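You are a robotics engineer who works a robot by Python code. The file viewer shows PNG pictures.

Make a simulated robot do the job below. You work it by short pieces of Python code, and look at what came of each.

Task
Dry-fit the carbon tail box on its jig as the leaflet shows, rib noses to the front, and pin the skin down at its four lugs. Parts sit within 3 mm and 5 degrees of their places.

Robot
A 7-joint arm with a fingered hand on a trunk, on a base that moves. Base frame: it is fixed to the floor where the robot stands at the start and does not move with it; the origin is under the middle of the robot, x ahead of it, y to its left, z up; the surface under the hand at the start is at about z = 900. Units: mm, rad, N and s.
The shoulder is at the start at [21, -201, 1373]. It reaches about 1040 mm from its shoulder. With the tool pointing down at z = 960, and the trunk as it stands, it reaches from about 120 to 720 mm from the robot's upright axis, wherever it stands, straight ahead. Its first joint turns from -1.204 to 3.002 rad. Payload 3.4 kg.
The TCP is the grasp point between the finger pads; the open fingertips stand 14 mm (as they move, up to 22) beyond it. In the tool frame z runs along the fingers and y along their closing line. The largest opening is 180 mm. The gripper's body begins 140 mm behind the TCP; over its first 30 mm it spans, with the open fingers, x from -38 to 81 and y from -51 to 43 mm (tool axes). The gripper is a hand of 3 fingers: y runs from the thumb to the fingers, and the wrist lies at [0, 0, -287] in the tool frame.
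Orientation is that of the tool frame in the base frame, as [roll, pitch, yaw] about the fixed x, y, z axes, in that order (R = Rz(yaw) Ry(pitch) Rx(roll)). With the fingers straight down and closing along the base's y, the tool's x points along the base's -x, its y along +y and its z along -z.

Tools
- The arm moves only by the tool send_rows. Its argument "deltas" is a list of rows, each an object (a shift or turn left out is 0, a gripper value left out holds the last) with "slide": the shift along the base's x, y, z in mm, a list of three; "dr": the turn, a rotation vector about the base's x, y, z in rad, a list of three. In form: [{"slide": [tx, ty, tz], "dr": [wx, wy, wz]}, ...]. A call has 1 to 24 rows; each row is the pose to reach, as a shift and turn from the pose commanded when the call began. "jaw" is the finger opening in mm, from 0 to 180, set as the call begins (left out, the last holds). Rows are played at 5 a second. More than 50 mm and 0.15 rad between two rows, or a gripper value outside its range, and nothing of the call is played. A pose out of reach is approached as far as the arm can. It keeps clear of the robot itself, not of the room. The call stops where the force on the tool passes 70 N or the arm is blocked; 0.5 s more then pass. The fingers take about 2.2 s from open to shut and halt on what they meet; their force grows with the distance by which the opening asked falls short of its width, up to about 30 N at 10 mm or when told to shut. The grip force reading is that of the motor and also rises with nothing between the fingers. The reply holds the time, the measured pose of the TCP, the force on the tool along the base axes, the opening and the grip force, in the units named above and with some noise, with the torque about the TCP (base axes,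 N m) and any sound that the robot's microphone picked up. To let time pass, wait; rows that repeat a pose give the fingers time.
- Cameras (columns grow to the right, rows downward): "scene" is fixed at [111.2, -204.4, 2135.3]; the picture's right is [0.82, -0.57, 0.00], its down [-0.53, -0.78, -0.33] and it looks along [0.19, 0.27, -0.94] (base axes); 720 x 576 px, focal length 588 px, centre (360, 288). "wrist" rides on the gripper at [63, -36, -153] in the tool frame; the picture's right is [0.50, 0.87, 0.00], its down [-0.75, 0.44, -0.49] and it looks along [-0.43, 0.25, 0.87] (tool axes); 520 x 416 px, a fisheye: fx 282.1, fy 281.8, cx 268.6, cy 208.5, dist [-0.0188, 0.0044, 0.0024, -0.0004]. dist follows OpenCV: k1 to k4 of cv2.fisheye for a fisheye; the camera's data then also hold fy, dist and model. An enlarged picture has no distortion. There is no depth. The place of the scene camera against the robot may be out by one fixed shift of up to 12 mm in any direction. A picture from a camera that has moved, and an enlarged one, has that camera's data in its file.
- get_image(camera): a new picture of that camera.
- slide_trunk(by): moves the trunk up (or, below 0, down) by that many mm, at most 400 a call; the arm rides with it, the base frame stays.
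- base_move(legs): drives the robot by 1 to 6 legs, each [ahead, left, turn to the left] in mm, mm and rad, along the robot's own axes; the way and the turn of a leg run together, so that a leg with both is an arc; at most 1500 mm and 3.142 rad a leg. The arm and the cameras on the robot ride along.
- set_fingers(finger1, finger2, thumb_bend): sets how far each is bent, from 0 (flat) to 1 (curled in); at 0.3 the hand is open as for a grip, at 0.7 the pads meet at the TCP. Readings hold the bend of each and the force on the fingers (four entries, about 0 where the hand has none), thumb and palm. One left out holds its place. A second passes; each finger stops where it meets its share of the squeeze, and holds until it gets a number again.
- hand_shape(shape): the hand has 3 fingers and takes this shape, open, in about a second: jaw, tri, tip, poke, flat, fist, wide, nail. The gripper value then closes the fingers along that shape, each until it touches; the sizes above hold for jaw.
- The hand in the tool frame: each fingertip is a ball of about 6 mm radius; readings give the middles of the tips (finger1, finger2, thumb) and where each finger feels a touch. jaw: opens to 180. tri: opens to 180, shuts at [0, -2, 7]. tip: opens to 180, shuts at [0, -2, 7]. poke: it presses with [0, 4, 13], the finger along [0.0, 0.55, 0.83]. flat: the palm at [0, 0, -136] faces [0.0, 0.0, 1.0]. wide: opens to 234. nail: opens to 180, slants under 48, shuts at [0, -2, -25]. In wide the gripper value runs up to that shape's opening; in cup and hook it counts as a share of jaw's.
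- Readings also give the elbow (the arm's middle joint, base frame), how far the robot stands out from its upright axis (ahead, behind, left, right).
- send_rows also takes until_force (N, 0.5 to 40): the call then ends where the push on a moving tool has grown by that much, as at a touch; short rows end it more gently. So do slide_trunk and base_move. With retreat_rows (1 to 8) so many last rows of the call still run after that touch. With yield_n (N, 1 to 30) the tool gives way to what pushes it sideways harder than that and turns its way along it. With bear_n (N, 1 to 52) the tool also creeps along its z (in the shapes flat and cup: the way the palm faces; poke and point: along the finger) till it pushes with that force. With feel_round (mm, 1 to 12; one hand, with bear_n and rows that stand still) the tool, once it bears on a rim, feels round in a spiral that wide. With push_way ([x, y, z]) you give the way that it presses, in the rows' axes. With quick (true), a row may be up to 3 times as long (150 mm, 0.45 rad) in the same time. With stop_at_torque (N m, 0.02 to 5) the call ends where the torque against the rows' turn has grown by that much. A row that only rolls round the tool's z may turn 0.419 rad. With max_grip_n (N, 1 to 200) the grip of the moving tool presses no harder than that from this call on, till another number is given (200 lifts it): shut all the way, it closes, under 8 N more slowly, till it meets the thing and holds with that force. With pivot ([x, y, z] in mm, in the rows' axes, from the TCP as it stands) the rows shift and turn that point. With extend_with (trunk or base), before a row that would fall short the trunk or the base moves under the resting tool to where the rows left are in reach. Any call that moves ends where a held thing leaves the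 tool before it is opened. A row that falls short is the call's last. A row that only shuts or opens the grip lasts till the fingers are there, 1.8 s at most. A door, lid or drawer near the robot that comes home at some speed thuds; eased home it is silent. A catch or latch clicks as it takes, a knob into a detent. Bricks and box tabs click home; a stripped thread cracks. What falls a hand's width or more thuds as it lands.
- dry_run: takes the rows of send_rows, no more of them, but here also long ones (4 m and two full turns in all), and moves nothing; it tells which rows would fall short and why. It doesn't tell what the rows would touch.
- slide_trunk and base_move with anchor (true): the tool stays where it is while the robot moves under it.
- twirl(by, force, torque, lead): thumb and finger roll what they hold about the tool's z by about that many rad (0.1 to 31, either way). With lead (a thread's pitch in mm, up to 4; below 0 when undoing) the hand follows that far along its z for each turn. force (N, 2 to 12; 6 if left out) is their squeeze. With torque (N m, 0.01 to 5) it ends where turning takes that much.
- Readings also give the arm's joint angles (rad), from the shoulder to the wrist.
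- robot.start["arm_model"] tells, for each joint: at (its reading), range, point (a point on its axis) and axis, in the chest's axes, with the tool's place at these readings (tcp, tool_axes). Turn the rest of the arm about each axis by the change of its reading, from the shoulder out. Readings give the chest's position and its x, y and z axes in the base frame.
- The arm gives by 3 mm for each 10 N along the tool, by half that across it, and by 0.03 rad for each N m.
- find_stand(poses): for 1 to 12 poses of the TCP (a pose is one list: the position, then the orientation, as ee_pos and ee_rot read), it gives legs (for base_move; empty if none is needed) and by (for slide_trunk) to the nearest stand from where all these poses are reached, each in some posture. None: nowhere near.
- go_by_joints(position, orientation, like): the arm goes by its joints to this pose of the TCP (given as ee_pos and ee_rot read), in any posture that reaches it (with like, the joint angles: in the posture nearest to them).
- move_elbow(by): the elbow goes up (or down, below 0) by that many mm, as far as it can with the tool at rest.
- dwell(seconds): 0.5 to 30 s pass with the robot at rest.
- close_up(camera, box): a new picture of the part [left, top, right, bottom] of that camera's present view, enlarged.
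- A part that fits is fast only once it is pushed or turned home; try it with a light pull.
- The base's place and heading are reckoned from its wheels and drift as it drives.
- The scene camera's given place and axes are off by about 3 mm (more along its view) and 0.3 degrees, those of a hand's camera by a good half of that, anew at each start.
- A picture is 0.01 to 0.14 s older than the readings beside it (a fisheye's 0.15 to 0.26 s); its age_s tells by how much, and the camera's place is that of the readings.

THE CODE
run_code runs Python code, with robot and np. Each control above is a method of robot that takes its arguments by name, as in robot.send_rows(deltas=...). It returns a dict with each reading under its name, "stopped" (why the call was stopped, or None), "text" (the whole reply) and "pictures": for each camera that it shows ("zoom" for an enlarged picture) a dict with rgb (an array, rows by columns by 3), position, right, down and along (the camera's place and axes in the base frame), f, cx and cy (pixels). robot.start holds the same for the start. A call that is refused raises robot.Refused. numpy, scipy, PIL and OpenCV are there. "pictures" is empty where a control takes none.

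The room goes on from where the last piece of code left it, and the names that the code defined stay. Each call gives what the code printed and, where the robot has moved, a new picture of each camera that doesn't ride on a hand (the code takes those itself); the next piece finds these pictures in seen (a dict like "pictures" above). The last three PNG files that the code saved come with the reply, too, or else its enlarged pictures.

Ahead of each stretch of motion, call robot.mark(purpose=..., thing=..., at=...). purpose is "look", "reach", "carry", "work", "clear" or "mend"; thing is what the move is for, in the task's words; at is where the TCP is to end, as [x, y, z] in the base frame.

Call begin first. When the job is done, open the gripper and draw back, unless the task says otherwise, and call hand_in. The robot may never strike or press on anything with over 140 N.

Request:
begin()

```text
The code runs in /workdir/runs/start0.
time: 0.0
ee_pos: [363.3, -288.0, 1249.5]
ee_rot: [3.14, -0.001, 3.141]
contact_force: [0.2, 0.2, 0.3]
moment: [0.01, 0.01, 0.0]
opening: 180.1
gripper_force: 0.0
shape: jaw
bend: [0.3, 0.3, 0.3]
finger forces: [0.0, 0.0, 0.0, 0.0, 0.1, 0.0]
fingertips: [[83.6, 48.1, 7.1], [-82.9, 48.0, 6.6], [0.2, -95.3, 7.0]]
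joint angles: [-0.258, 2.107, 0.445, 2.063, -1.052, 1.449, 2.222]
elbow: [104.7, -523.7, 1567.5]
trunk travel left (down, up): [-479.0, 64.0]
robot x, y, heading: [-0.5, -1.3, -0.003]
stands out: [456.0, 256.0, 237.0, 619.0]
chest position: [3.7, -6.5, 1373.0]
chest axes: [[1.0, 0.0, -0.0038], [0.0, 1.0, 0.0052], [0.0038, -0.0052, 1.0]]
at 0 s; pictures: scene
```

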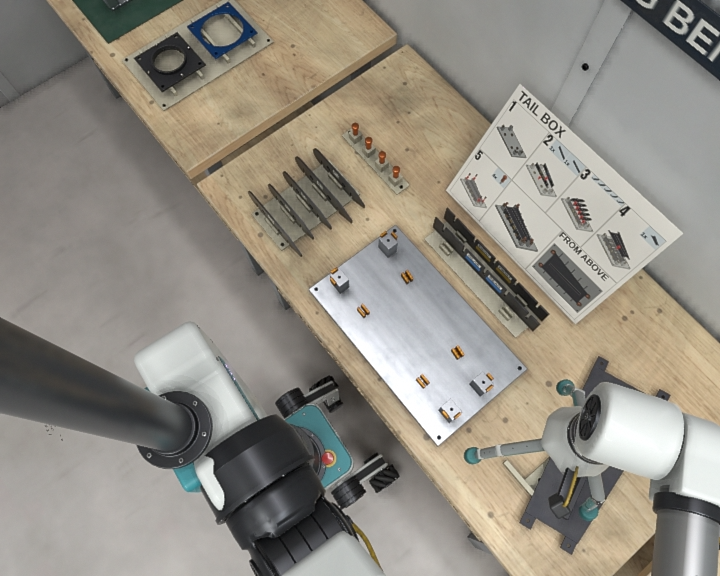

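```python
from PIL import Image
import json
def sv(p,name):
    Image.fromarray(np.asarray(p['rgb']).astype(np.uint8)).save(name)
r=robot.close_up(camera='scene',box=[440,75,690,325])
print(r['text'])
sv(r['pictures']['zoom'],'leaf.png')
print({k:v for k,v in r['pictures']['zoom'].items() if k!='rgb'}, r['pictures']['zoom']['rgb'].shape)
print(robot.start.keys())
print(robot.start['arm_model'])
```

```text
2.30 times; it has an f, cx and cy of its own
{'position': array([ 111.2, -204.4, 2135.3]), 'right': array([ 0.8235, -0.5674,  0.    ]), 'down': array([-0.5349, -0.7763, -0.3337]), 'along': array([ 0.1893,  0.2748, -0.9427]), 'f': 1354.6, 'cx': -109.4, 'cy': 490.8, 'age_s': 0.083} (576, 720, 3)
dict_keys(['stopped', 'text', 'time', 'ee_pos', 'ee_rot', 'contact_force', 'moment', 'opening', 'gripper_force', 'shape', 'bend', 'finger forces', 'fingertips', 'joint angles', 'elbow', 'trunk travel left (down, up)', 'robot x, y, heading', 'stands out', 'chest position', 'chest axes', 'pictures', 'arm_model'])
{'at': [-0.25831, 2.10731, 0.44541, 2.06315, -1.05313, 1.44897, 2.2225], 'range': [[-1.15192, 2.96706], [-0.40143, 2.56563], [-2.56563, 2.56563], [0.03491, 2.51327], [-2.86234, 2.86234], [-2.00713, 2.00713], [-3.00197, 3.00197]], 'point': [[17.7, -118.9, 1.2], [17.7, -193.9, 1.6], [32.7, -292.8, 59.2], [98.7, -516.5, 197.6], [206.9, -469.3, 199.7], [357.7, -271.6, 169.3], [358.0, -272.1, 114.3]], 'axis': [[0.0, -1.0, 0.0052], [-0.9672, 0.0013, 0.2539], [0.1297, -0.857, 0.4988], [-0.2197, 0.4657, 0.8572], [0.7907, 0.5997, -0.1231], [-0.6053, 0.7959, -0.0103], [0.0049, -0.0091, -0.9999]], 'slides': [False, False, False, False, False, False, False], 'tcp': [359.1, -274.2, -117.9], 'tool_axes': [[-1.0, 0.0015, -0.0049], [0.0015, 1.0, -0.0091], [0.0049, -0.0091, -0.9999]]}
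at 0 s; pictures: leaf.png
```

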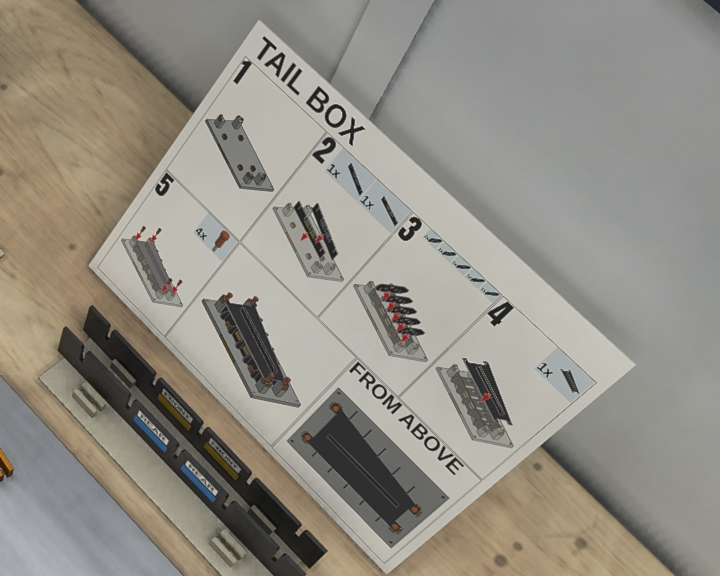

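```python
import cv2
def arr(x): return np.asarray(x,float)
def ray(p,u,v):
    d=arr(p['along'])+arr(p['right'])*(u-p['cx'])/p['f']+arr(p['down'])*(v-p['cy'])/p['f']
    return d/np.linalg.norm(d)
def onz(p,u,v,z):
    d=ray(p,u,v);o=arr(p['position']);return o+d*(z-o[2])/d[2]
def proj(p,X):
    d=arr(X)-arr(p['position'])
    z=d@arr(p['along'])
    return np.stack([p['cx']+p['f']*(d@arr(p['right']))/z,p['cy']+p['f']*(d@arr(p['down']))/z],-1)
S0=robot.start['pictures']['scene']
print({k:v for k,v in S0.items() if k!='rgb'})
def zoom(box,cam='scene'):
    return robot.close_up(camera=cam,box=[int(b) for b in box])['pictures']['zoom']
def mosaic(x0,y0,nx,ny):
    M=np.zeros((576*ny,720*nx,3),np.uint8)
    for i in range(nx):
        for j in range(ny):
            p=zoom([x0+120*i,y0+96*j,x0+120*(i+1),y0+96*(j+1)])
            M[576*j:576*(j+1),720*i:720*(i+1)]=p['rgb']
            if i==0 and j==0: P=dict(p)
    P['rgb']=M
    return P
L=mosaic(444,60,2,3)
print({k:v for k,v in L.items() if k!='rgb'})
Z=r['pictures']['zoom']
cs=[(260,20),(635,364),(387,574),(89,266)]
cm=np.float32([proj(L,onz(Z,u,v,900)) for u,v in cs])
H=cv2.getPerspectiveTransform(cm,np.float32([[0,0],[1600,0],[1600,1130],[0,1130]]))
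R=cv2.warpPerspective(L['rgb'],H,(1600,1130),flags=cv2.INTER_CUBIC)
Image.fromarray(R).save('leaf.png')
```

```text
{'position': array([ 111.2, -204.4, 2135.3]), 'right': array([ 0.8235, -0.5674,  0.    ]), 'down': array([-0.5349, -0.7763, -0.3337]), 'along': array([ 0.1893,  0.2748, -0.9427]), 'f': 587.9, 'cx': 360.0, 'cy': 288.0, 'age_s': 0.083}
{'position': array([ 111.2, -204.4, 2135.3]), 'right': array([ 0.8235, -0.5674,  0.    ]), 'down': array([-0.5349, -0.7763, -0.3337]), 'along': array([ 0.1893,  0.2748, -0.9427]), 'f': 3527.7, 'cx': -504.0, 'cy': 1368.0, 'age_s': 0.083}
at 0 s; pictures: leaf.png
```

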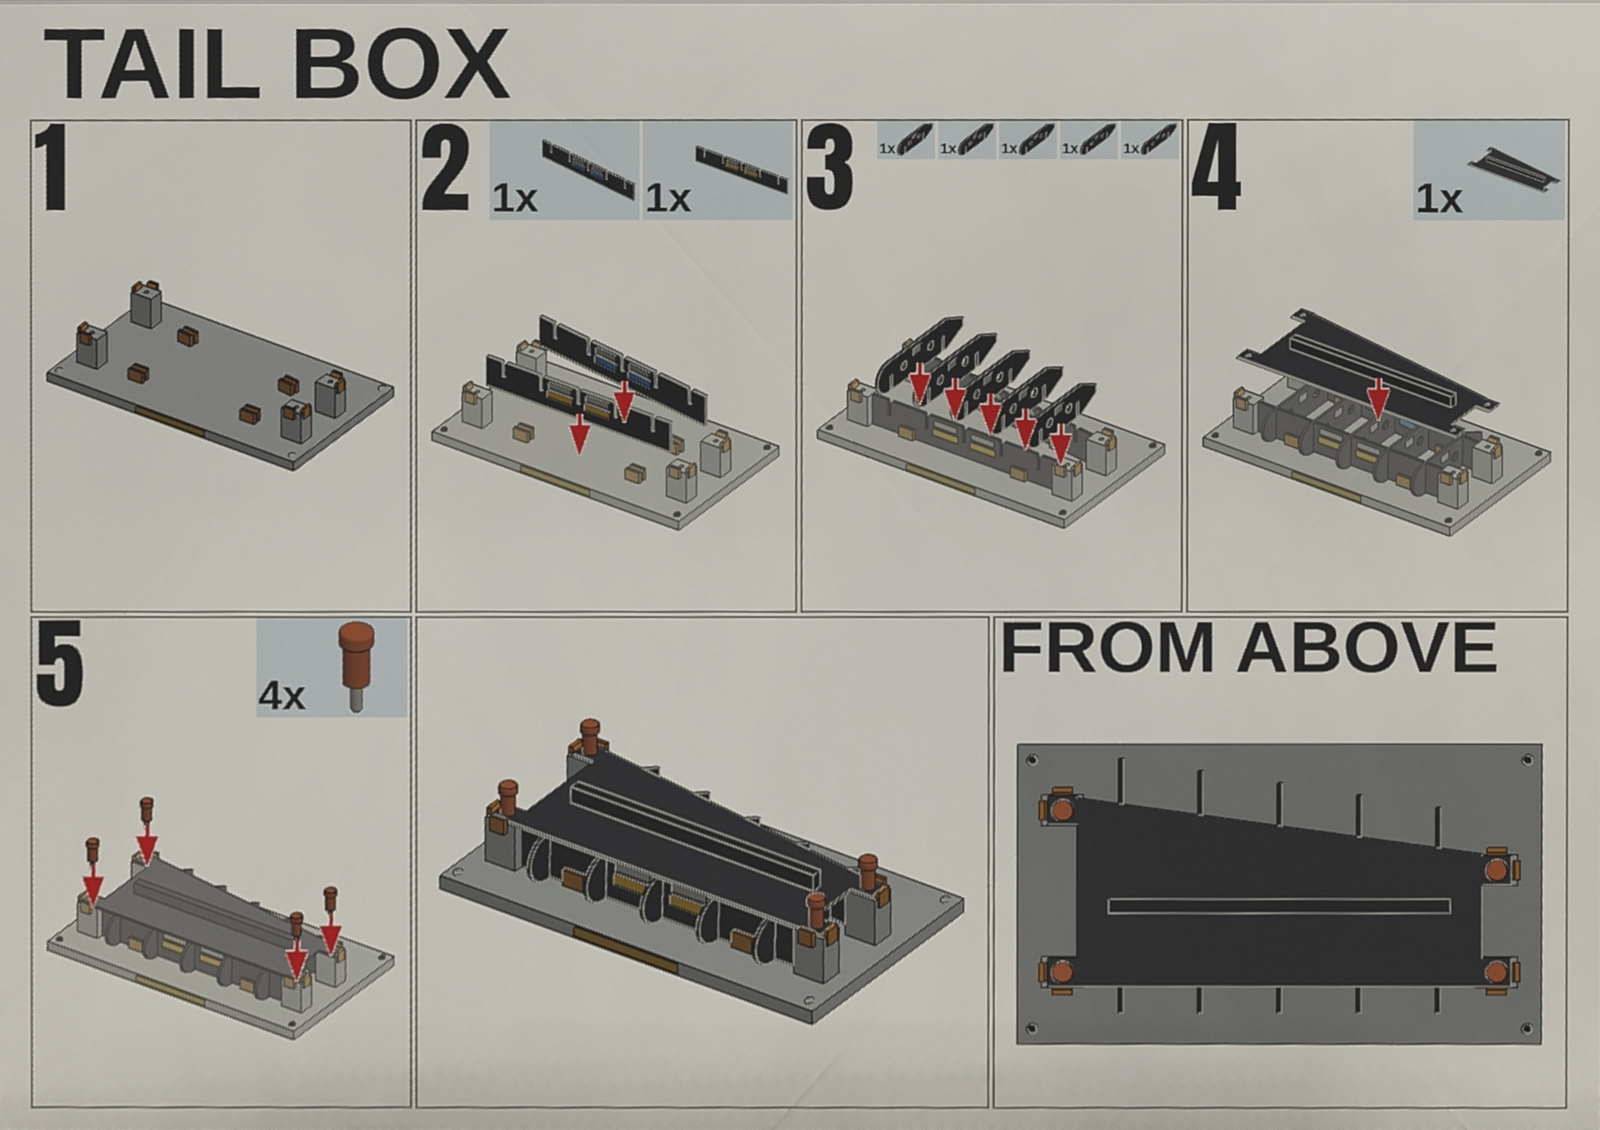

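```python
J=mosaic(300,190,2,3); sv(J,'jig.png')
RB=mosaic(230,100,2,2); sv(RB,'ribs.png')
SP=mosaic(400,180,2,2); sv(SP,'spars.png')
```

```text
at 0 s; pictures: jig.png, ribs.png, spars.png
```

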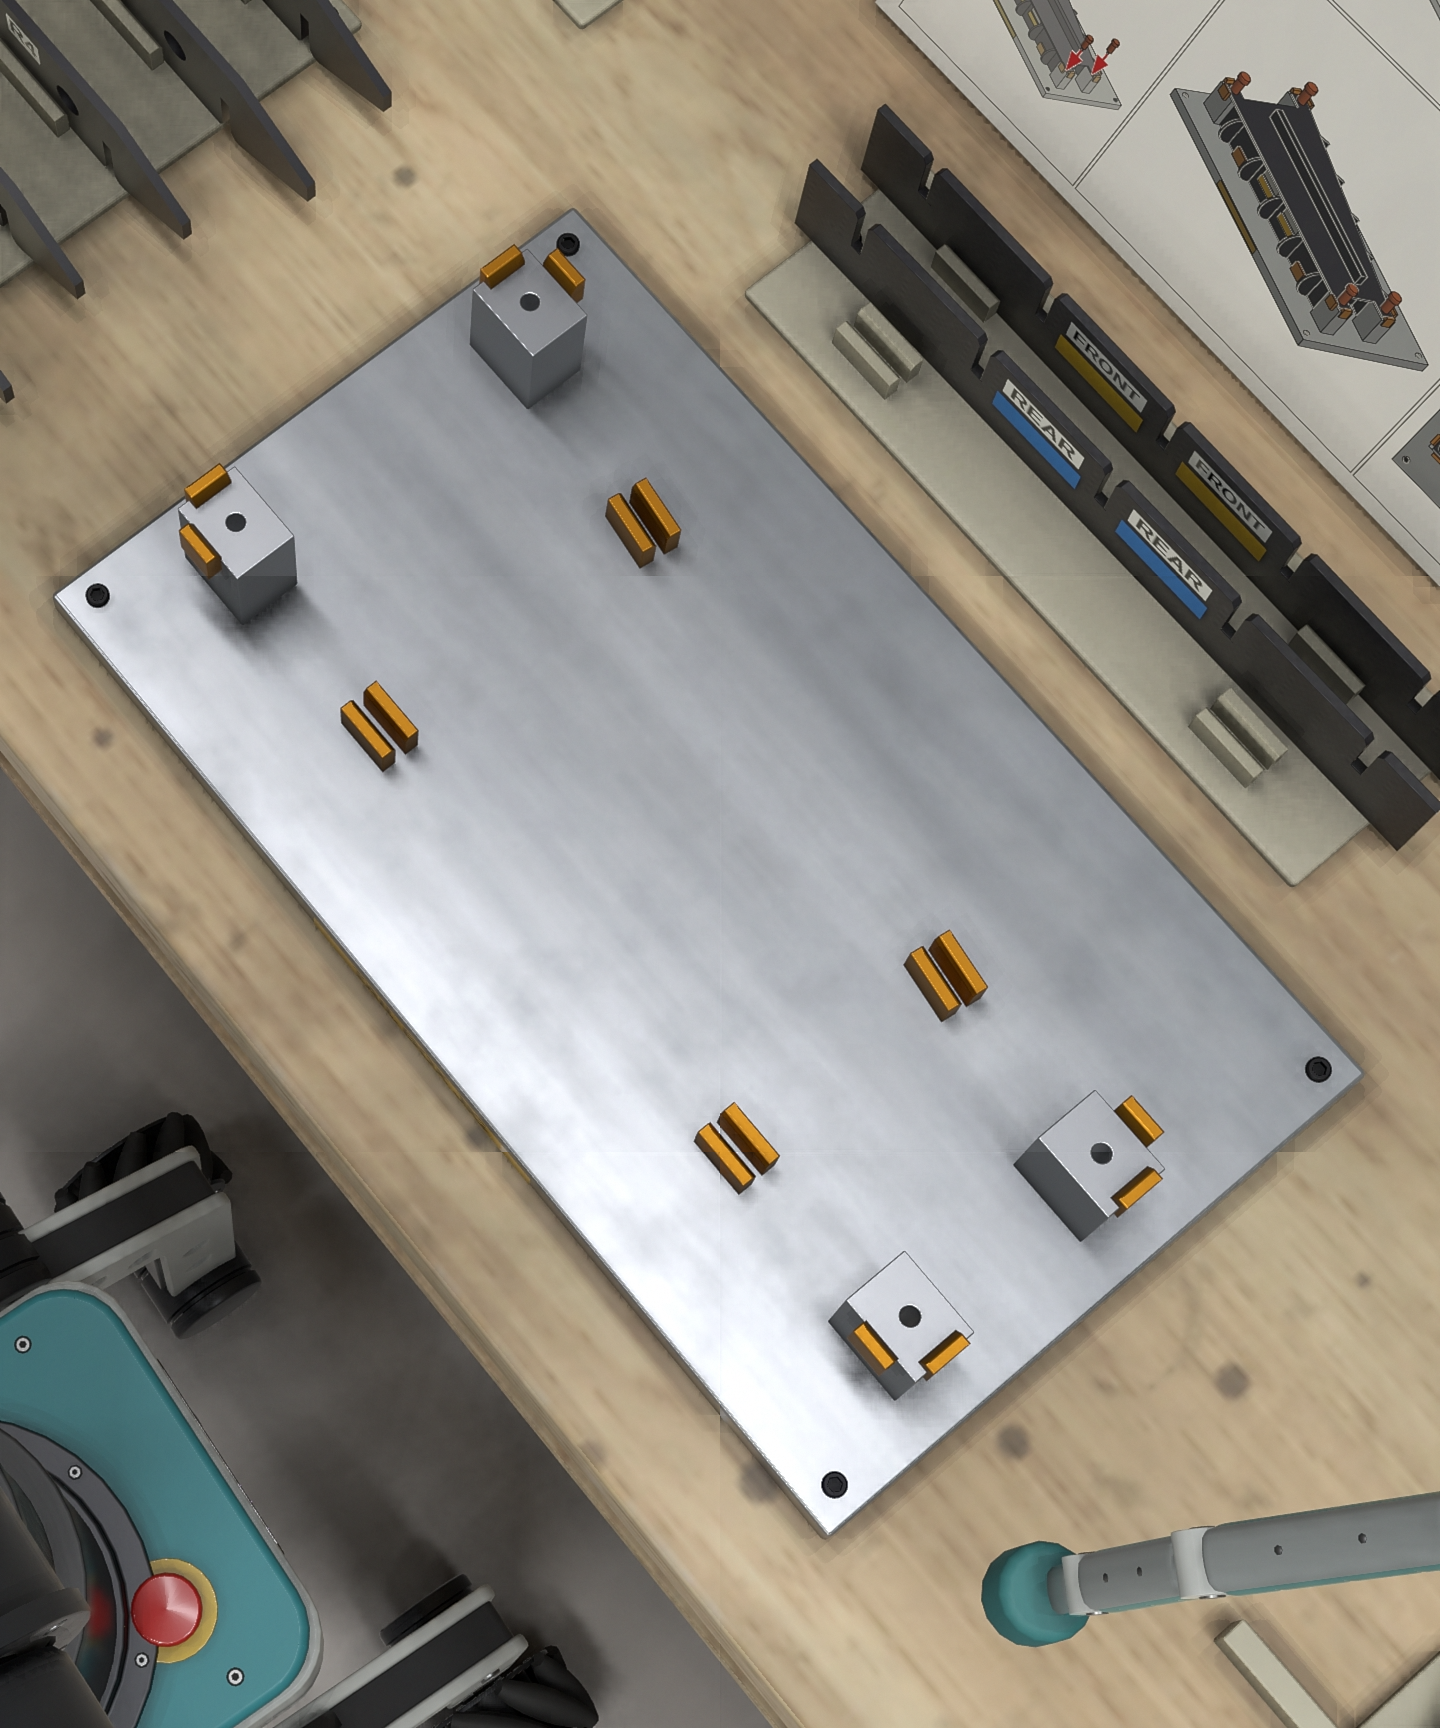

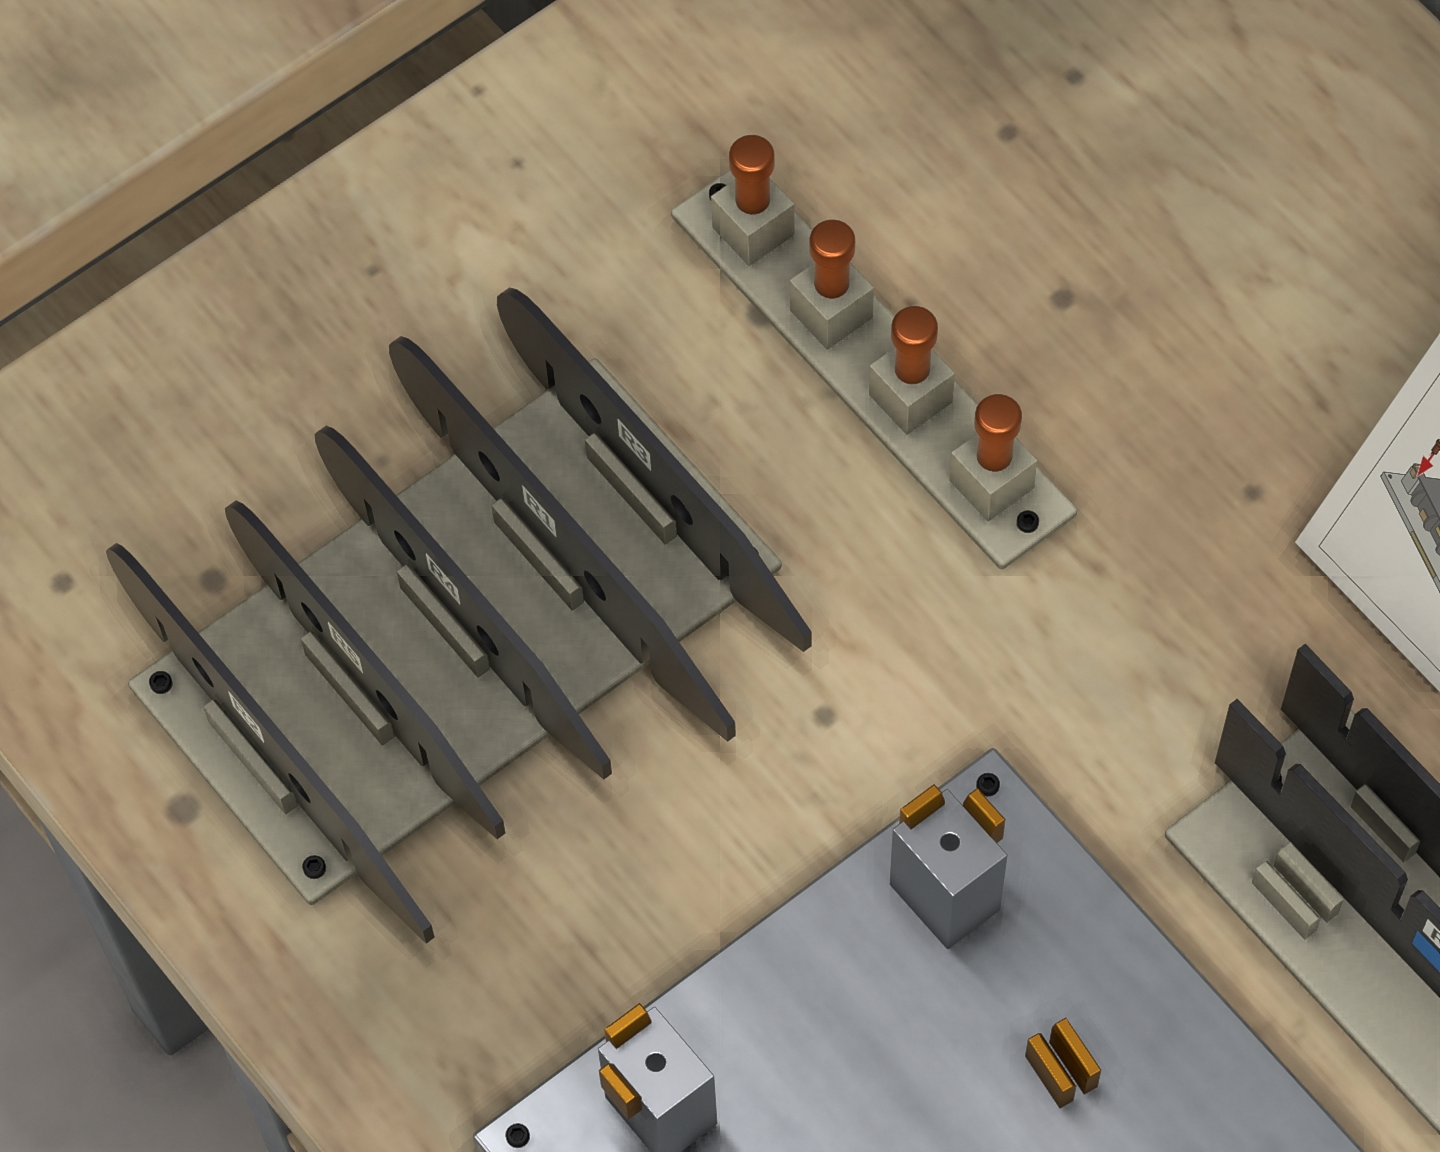

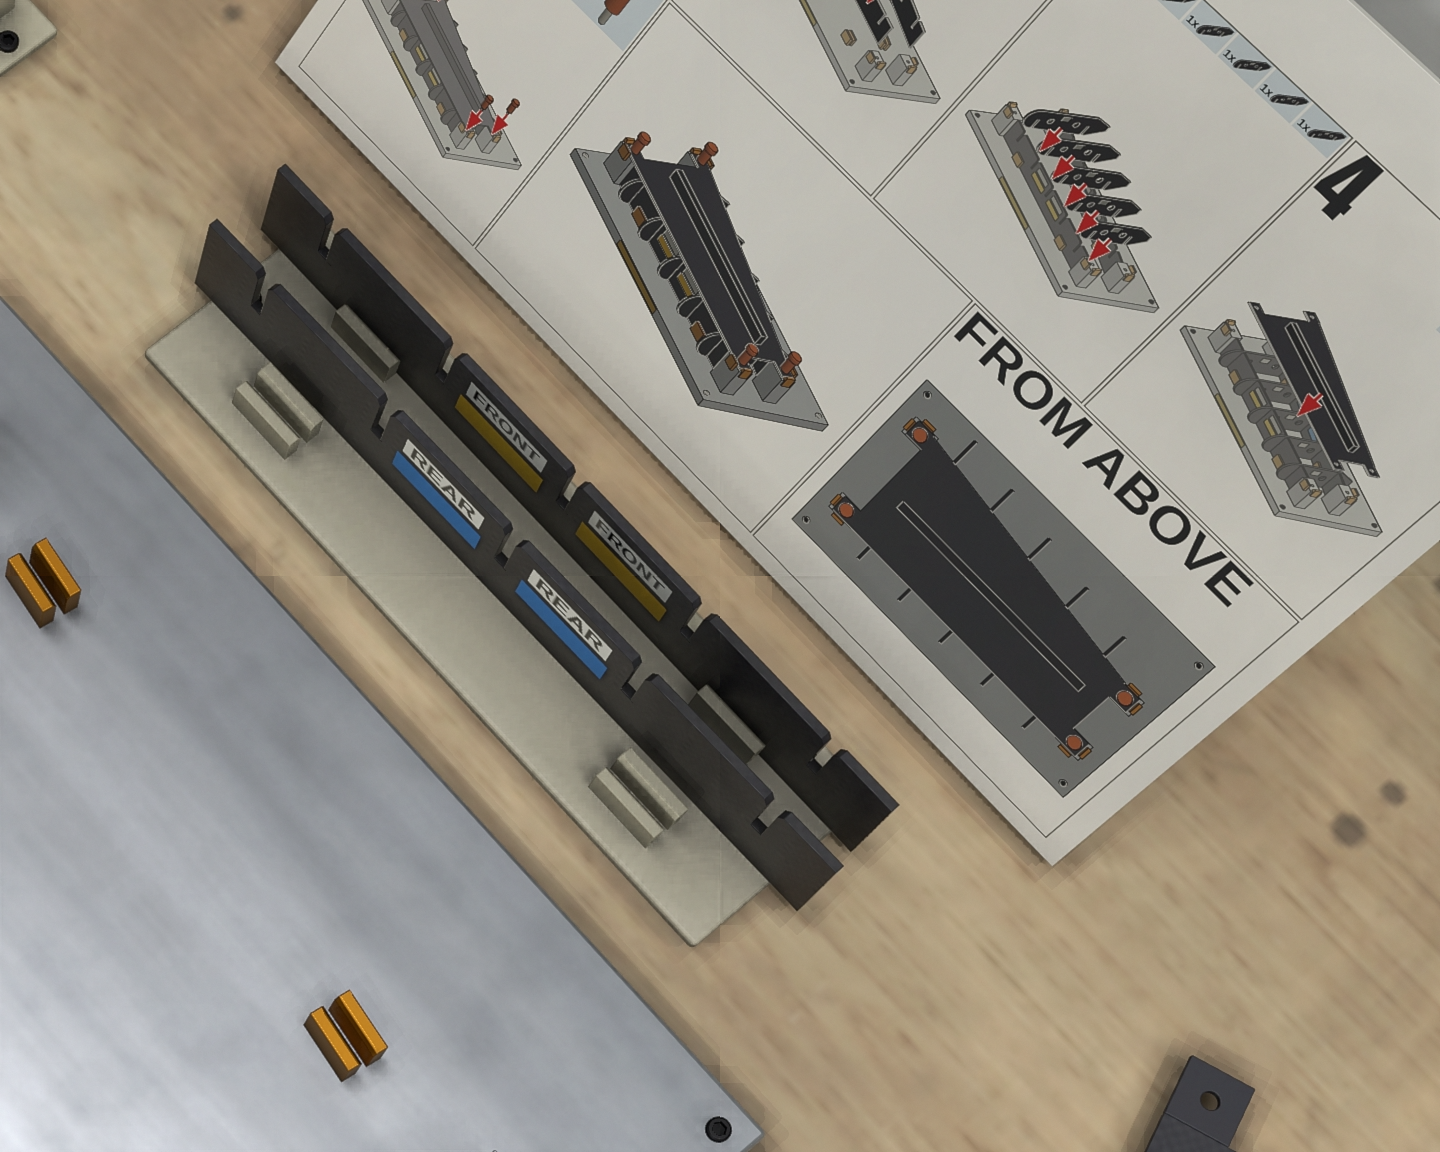

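```python
SK=mosaic(470,345,2,2); sv(SK,'skin.png')
r=robot.get_image(camera='wrist'); W=r['pictures']['wrist']; print(r['text']); print({k:v for k,v in W.items() if k!='rgb'})
Image.fromarray(W['rgb']).resize((1040,832),Image.LANCZOS).save('w.png')
for n,(u,v) in dict(a=(55,597),b=(574,208),c=(1363,1072),d=(828,1534)).items():
    print(n,onz(J,u,v,912))
```

```text
taken
{'position': array([ 301. , -323.1, 1401.9]), 'right': array([-0.4997,  0.8662,  0.0023]), 'down': array([0.7547, 0.434 , 0.4919]), 'along': array([ 0.4252,  0.2476, -0.8706]), 'f': 282.1, 'cx': 268.6, 'cy': 208.5, 'fy': 281.8, 'dist': array([-0.0188,  0.0044,  0.0024, -0.0004]), 'model': 'fisheye', 'age_s': 0.226}
a [262.54734243 212.90745645 912.        ]
b [511.71287032 232.71054412 912.        ]
c [ 544.40552391 -195.77689576  912.        ]
d [ 295.02751701 -214.65038849  912.        ]
at 0 s; pictures: skin.png, w.png
```

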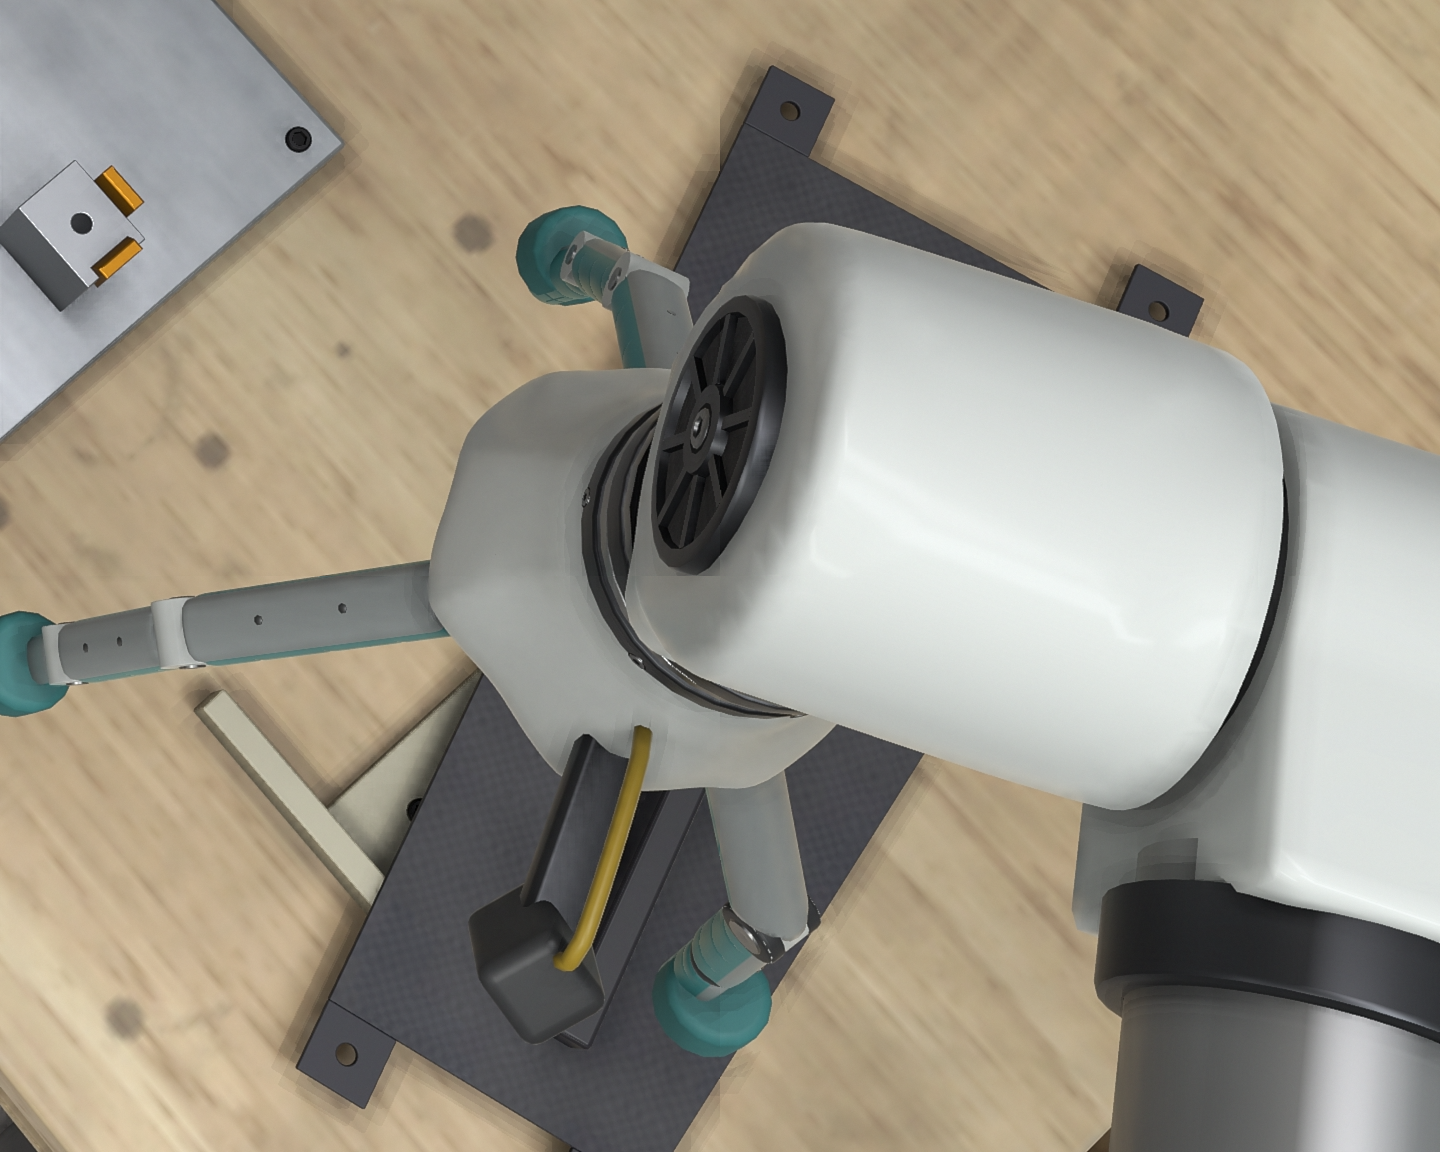

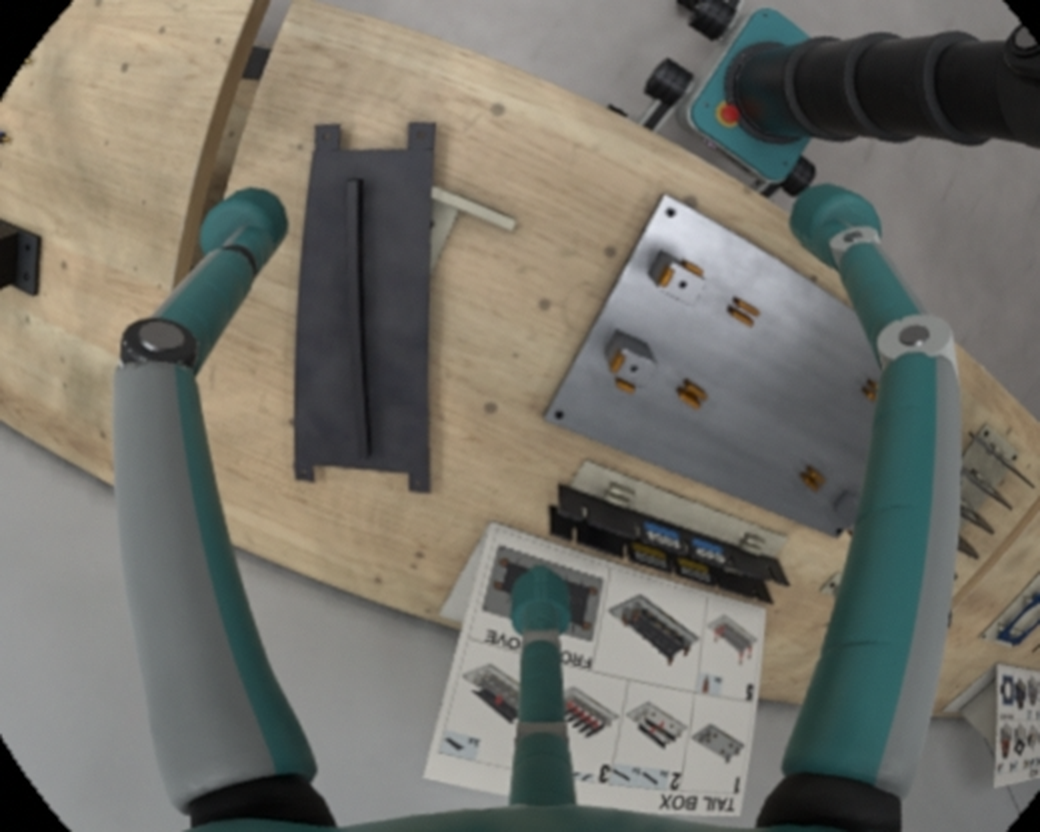

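```python
VIEWS={}
def wz(box,name):
    r=robot.close_up(camera='wrist',box=box)
    p=r['pictures']['zoom']; p['ee_pos']=r.get('ee_pos'); p['ee_rot']=r.get('ee_rot')
    VIEWS[name]=p; print(name,r['text'],p['rgb'].shape,{k:v for k,v in p.items() if k!='rgb'}); print(r.keys())
    im=Image.fromarray(p['rgb']); im.resize((im.width*2,im.height*2),Image.LANCZOS).save(name+'.png')
    return p
wz([265,90,415,210],'w0a')
wz([265,205,415,325],'w0b')
wz([80,50,320,250],'w0c')
```

```text
w0a 2.91 times; it has an f, cx and cy of its own (520, 520, 3) {'position': array([ 301. , -323.1, 1401.9]), 'right': array([-0.4997,  0.8662,  0.0023]), 'down': array([0.7547, 0.434 , 0.4919]), 'along': array([ 0.4252,  0.2476, -0.8706]), 'f': 821.9, 'cx': 10.9, 'cy': 463.4, 'age_s': 0.226, 'ee_pos': None, 'ee_rot': None}
dict_keys(['stopped', 'text', '2.91 times; it has an f, cx and cy of its own', 'pictures'])
w0b 2.92 times; it has an f, cx and cy of its own (520, 520, 3) {'position': array([ 301. , -323.1, 1401.9]), 'right': array([-0.4997,  0.8662,  0.0023]), 'down': array([0.7547, 0.434 , 0.4919]), 'along': array([ 0.4252,  0.2476, -0.8706]), 'f': 823.8, 'cx': 10.9, 'cy': 62.7, 'age_s': 0.226, 'ee_pos': None, 'ee_rot': None}
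dict_keys(['stopped', 'text', '2.92 times; it has an f, cx and cy of its own', 'pictures'])
w0c 1.62 times; it has an f, cx and cy of its own (520, 520, 3) {'position': array([ 301. , -323.1, 1401.9]), 'right': array([-0.4997,  0.8662,  0.0023]), 'down': array([0.7547, 0.434 , 0.4919]), 'along': array([ 0.4252,  0.2476, -0.8706]), 'f': 456.0, 'cx': 424.8, 'cy': 398.1, 'age_s': 0.226, 'ee_pos': None, 'ee_rot': None}
dict_keys(['stopped', 'text', '1.62 times; it has an f, cx and cy of its own', 'pictures'])
at 0 s; pictures: w0a.png, w0b.png, w0c.png
```

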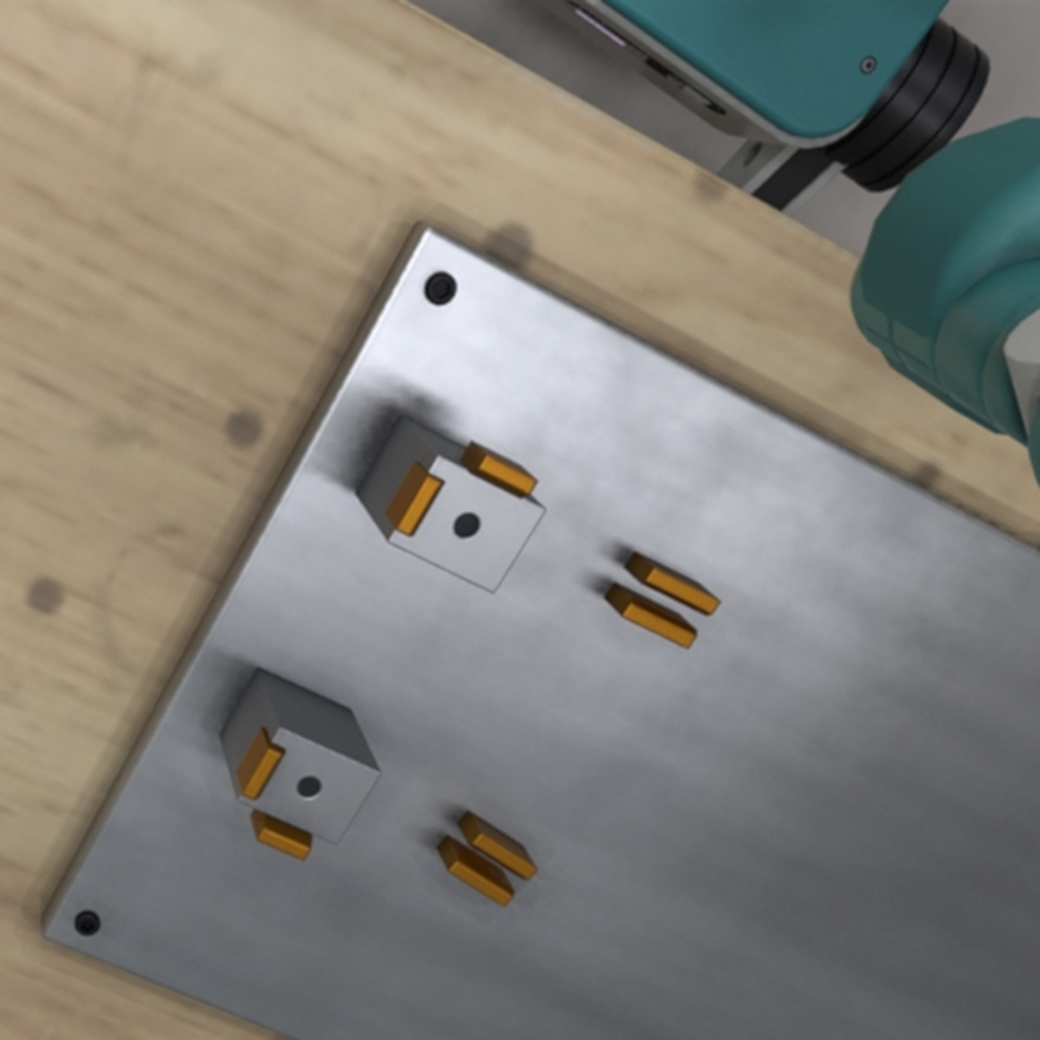

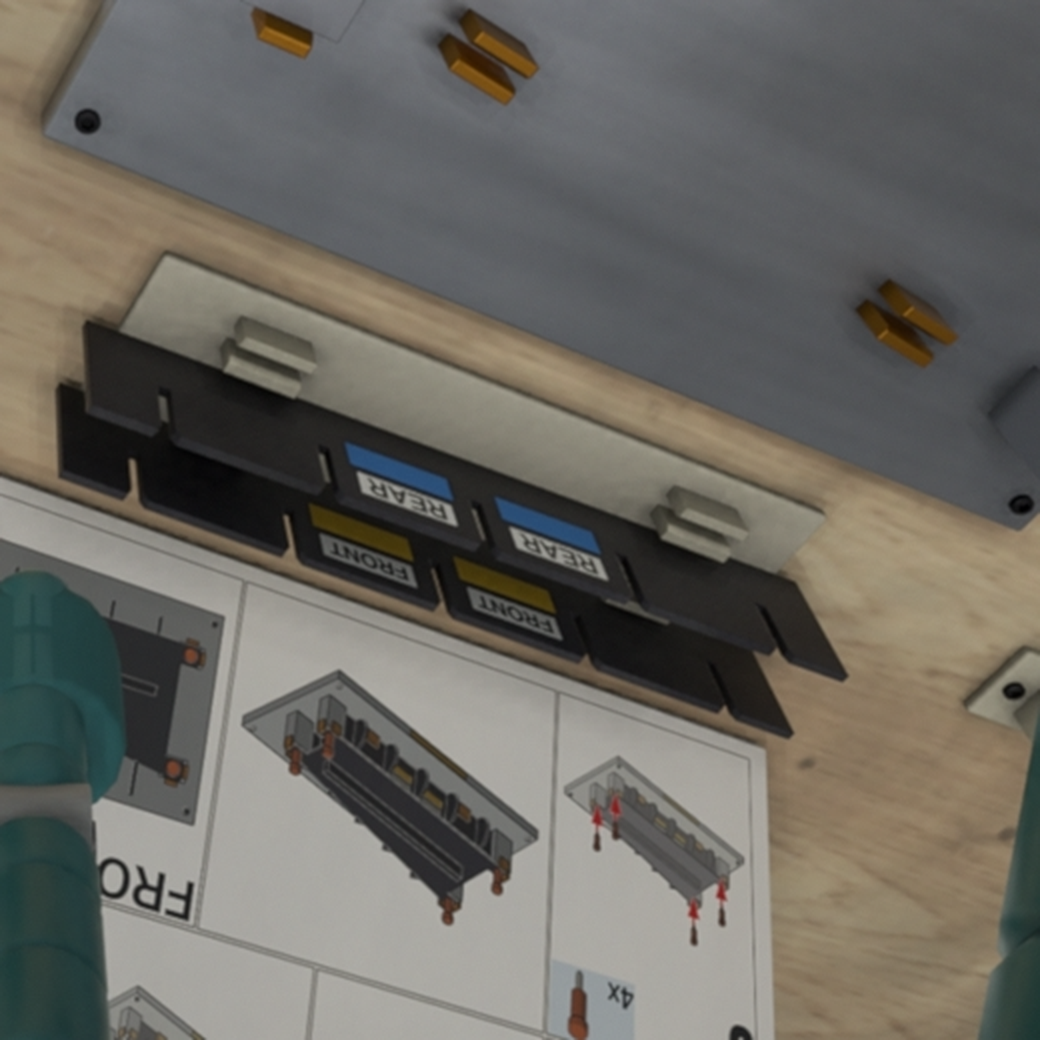

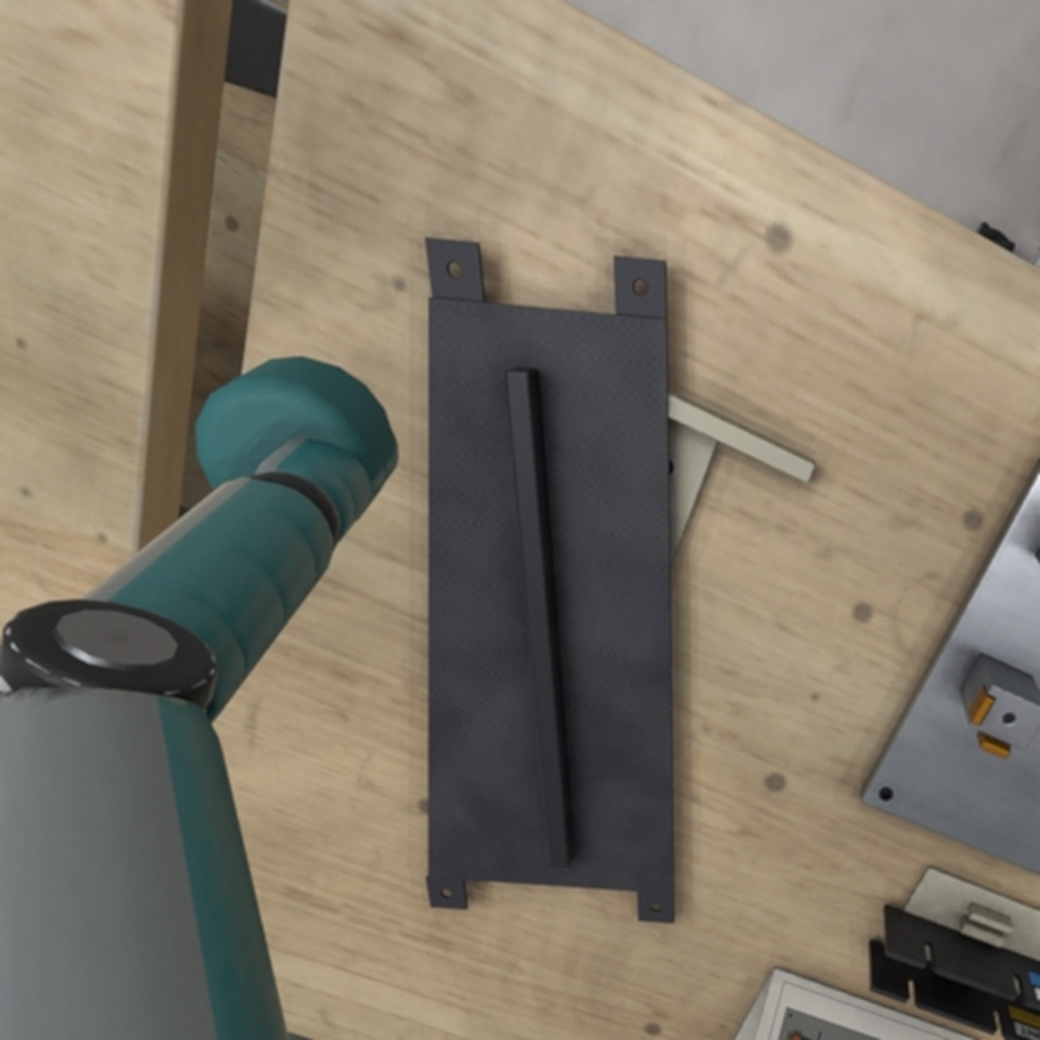

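```python
np.set_printoptions(precision=1,suppress=True,linewidth=170)
def tri(obs):
    A=np.zeros((3,3));b=np.zeros(3)
    for p,u,v in obs:
        d=ray(p,u,v);M=np.eye(3)-np.outer(d,d);A+=M;b+=M@arr(p['position'])
    X=np.linalg.solve(A,b)
    e=[np.linalg.norm(np.cross(ray(p,u,v),X-arr(p['position']))) for p,u,v in obs]
    return X,np.array(e)
a,b,c=VIEWS['w0a'],VIEWS['w0b'],VIEWS['w0c']
T={'scrFR':[(J,834,1484),(a,220,144)],'scrRR':[(J,1318,1069),(a,43.5,461)],'hFR':[(J,910,1316),(a,233,262)],'hRR':[(J,1101,1153),(a,154.5,393.5)],
'scrRL':[(J,568,243),(b,510.5,252)],'scrPin':[(RB,1027,521),(b,507,345)],'knot1':[(J,1233,1381),(a,22,297.5)],'knot2':[(J,1013,1441),(a,121.5,214)],
'rearTopR':[(SP,840,866),(b,43.5,207)],'rearTopL':[(SP,217,221),(b,423,339)],'frontTopR':[(SP,896,804),(b,30,238)],'frontTopL':[(SP,285,166),(b,396,367)],
'rearBotR':[(SP,797,910),(b,43,160.5)],
'skinH1':[(SK,790,111),(c,327.5,453.5)],'skinH2':[(SK,1158,311),(c,223,446)],'skinH3':[(SK,346,1054),(c,320,143.5)],
'cornerFR':[(J,828,1534),(a,214,114)],'rackc':[(SP,693,945),(b,83,126.5)],'rackc2':[(SP,146,353),(b,413,255)]}
for k,o in T.items(): print(k,*tri(o))
```

```text
scrFR [ 300.5 -201.5  965.5] [2.8 2.8]
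scrRR [ 507.1 -185.   968.5] [5.6 5.6]
hFR [ 342.  -175.2 1011.2] [0.5 0.5]
hRR [ 420.  -169.1 1014.1] [2.5 2.5]
scrRL [487.5 212.7 938.6] [5.1 5.1]
scrPin [566.7 298.5 928.5] [6.3 6.3]
knot1 [ 417.  -249.6  986.9] [2. 2.]
knot2 [ 354.8 -224.5  967.5] [1.2 1.2]
rearTopR [ 590.3 -137.8  990. ] [6.9 6.9]
rearTopL [566.6 175.3 977.8] [7. 7.]
frontTopR [ 621.3 -130.7  985.4] [8.1 8.1]
frontTopL [600.2 179.7 977. ] [7.7 7.7]
rearBotR [ 585.3 -139.4  947.6] [7.1 7.1]
skinH1 [ 657.5 -266.1  948. ] [10.2 10.2]
skinH2 [ 730.6 -387.6  920.8] [11.8 11.8]
skinH3 [ 347.3 -409.9  945.3] [9.5 9.5]
cornerFR [ 290.3 -212.4  963.2] [3.5 3.5]
rackc [ 548.1 -129.5  946.9] [6.4 6.4]
rackc2 [532.4 162.5 927.9] [6.3 6.3]
at 0 s; pictures: none, as the robot has not moved
```

```python
wz([85,75,165,155],'f1')
wz([380,75,460,155],'f2')
p=zoom([450,420,560,500]); sv(p,'f3.png')
from scipy.spatial.transform import Rotation as Rot
st=robot.start
Rt=Rot.from_euler('xyz',st['ee_rot']).as_matrix()
for t in st['fingertips']:
    X=arr(st['ee_pos'])+Rt@arr(t)
    print(X,proj(p,X),proj(SK,X),2*proj(VIEWS['f1'],X),2*proj(VIEWS['f2'],X))
```

```text
f1 3.98 times; it has an f, cx and cy of its own (520, 520, 3) {'position': array([ 301. , -323.1, 1401.9]), 'right': array([-0.5,  0.9,  0. ]), 'down': array([0.8, 0.4, 0.5]), 'along': array([ 0.4,  0.2, -0.9]), 'f': 1122.1, 'cx': 958.7, 'cy': 722.2, 'age_s': 0.226, 'ee_pos': None, 'ee_rot': None}
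dict_keys(['stopped', 'text', '3.98 times; it has an f, cx and cy of its own', 'pictures'])
f2 3.81 times; it has an f, cx and cy of its own (520, 520, 3) {'position': array([ 301. , -323.1, 1401.9]), 'right': array([-0.5,  0.9,  0. ]), 'down': array([0.8, 0.4, 0.5]), 'along': array([ 0.4,  0.2, -0.9]), 'f': 1074.6, 'cx': -455.6, 'cy': 709.6, 'age_s': 0.226, 'ee_pos': None, 'ee_rot': None}
dict_keys(['stopped', 'text', '3.81 times; it has an f, cx and cy of its own', 'pictures'])
[ 279.7 -239.8 1242.6] [118.8 210.5] [-11.1 618.9] [3147.6  573.8] [267.  585.4]
[ 446.2 -240.  1242.9] [ 684.3 -208.8] [507.3 234.6] [1907.4 2129.9] [-920.8 2075.7]
[ 363.  -383.3 1242.3] [825.5 545.9] [636.8 926.4] [671.3 582. ] [-2104.6   593.3]
at 0 s; pictures: f1.png, f2.png, f3.png
```

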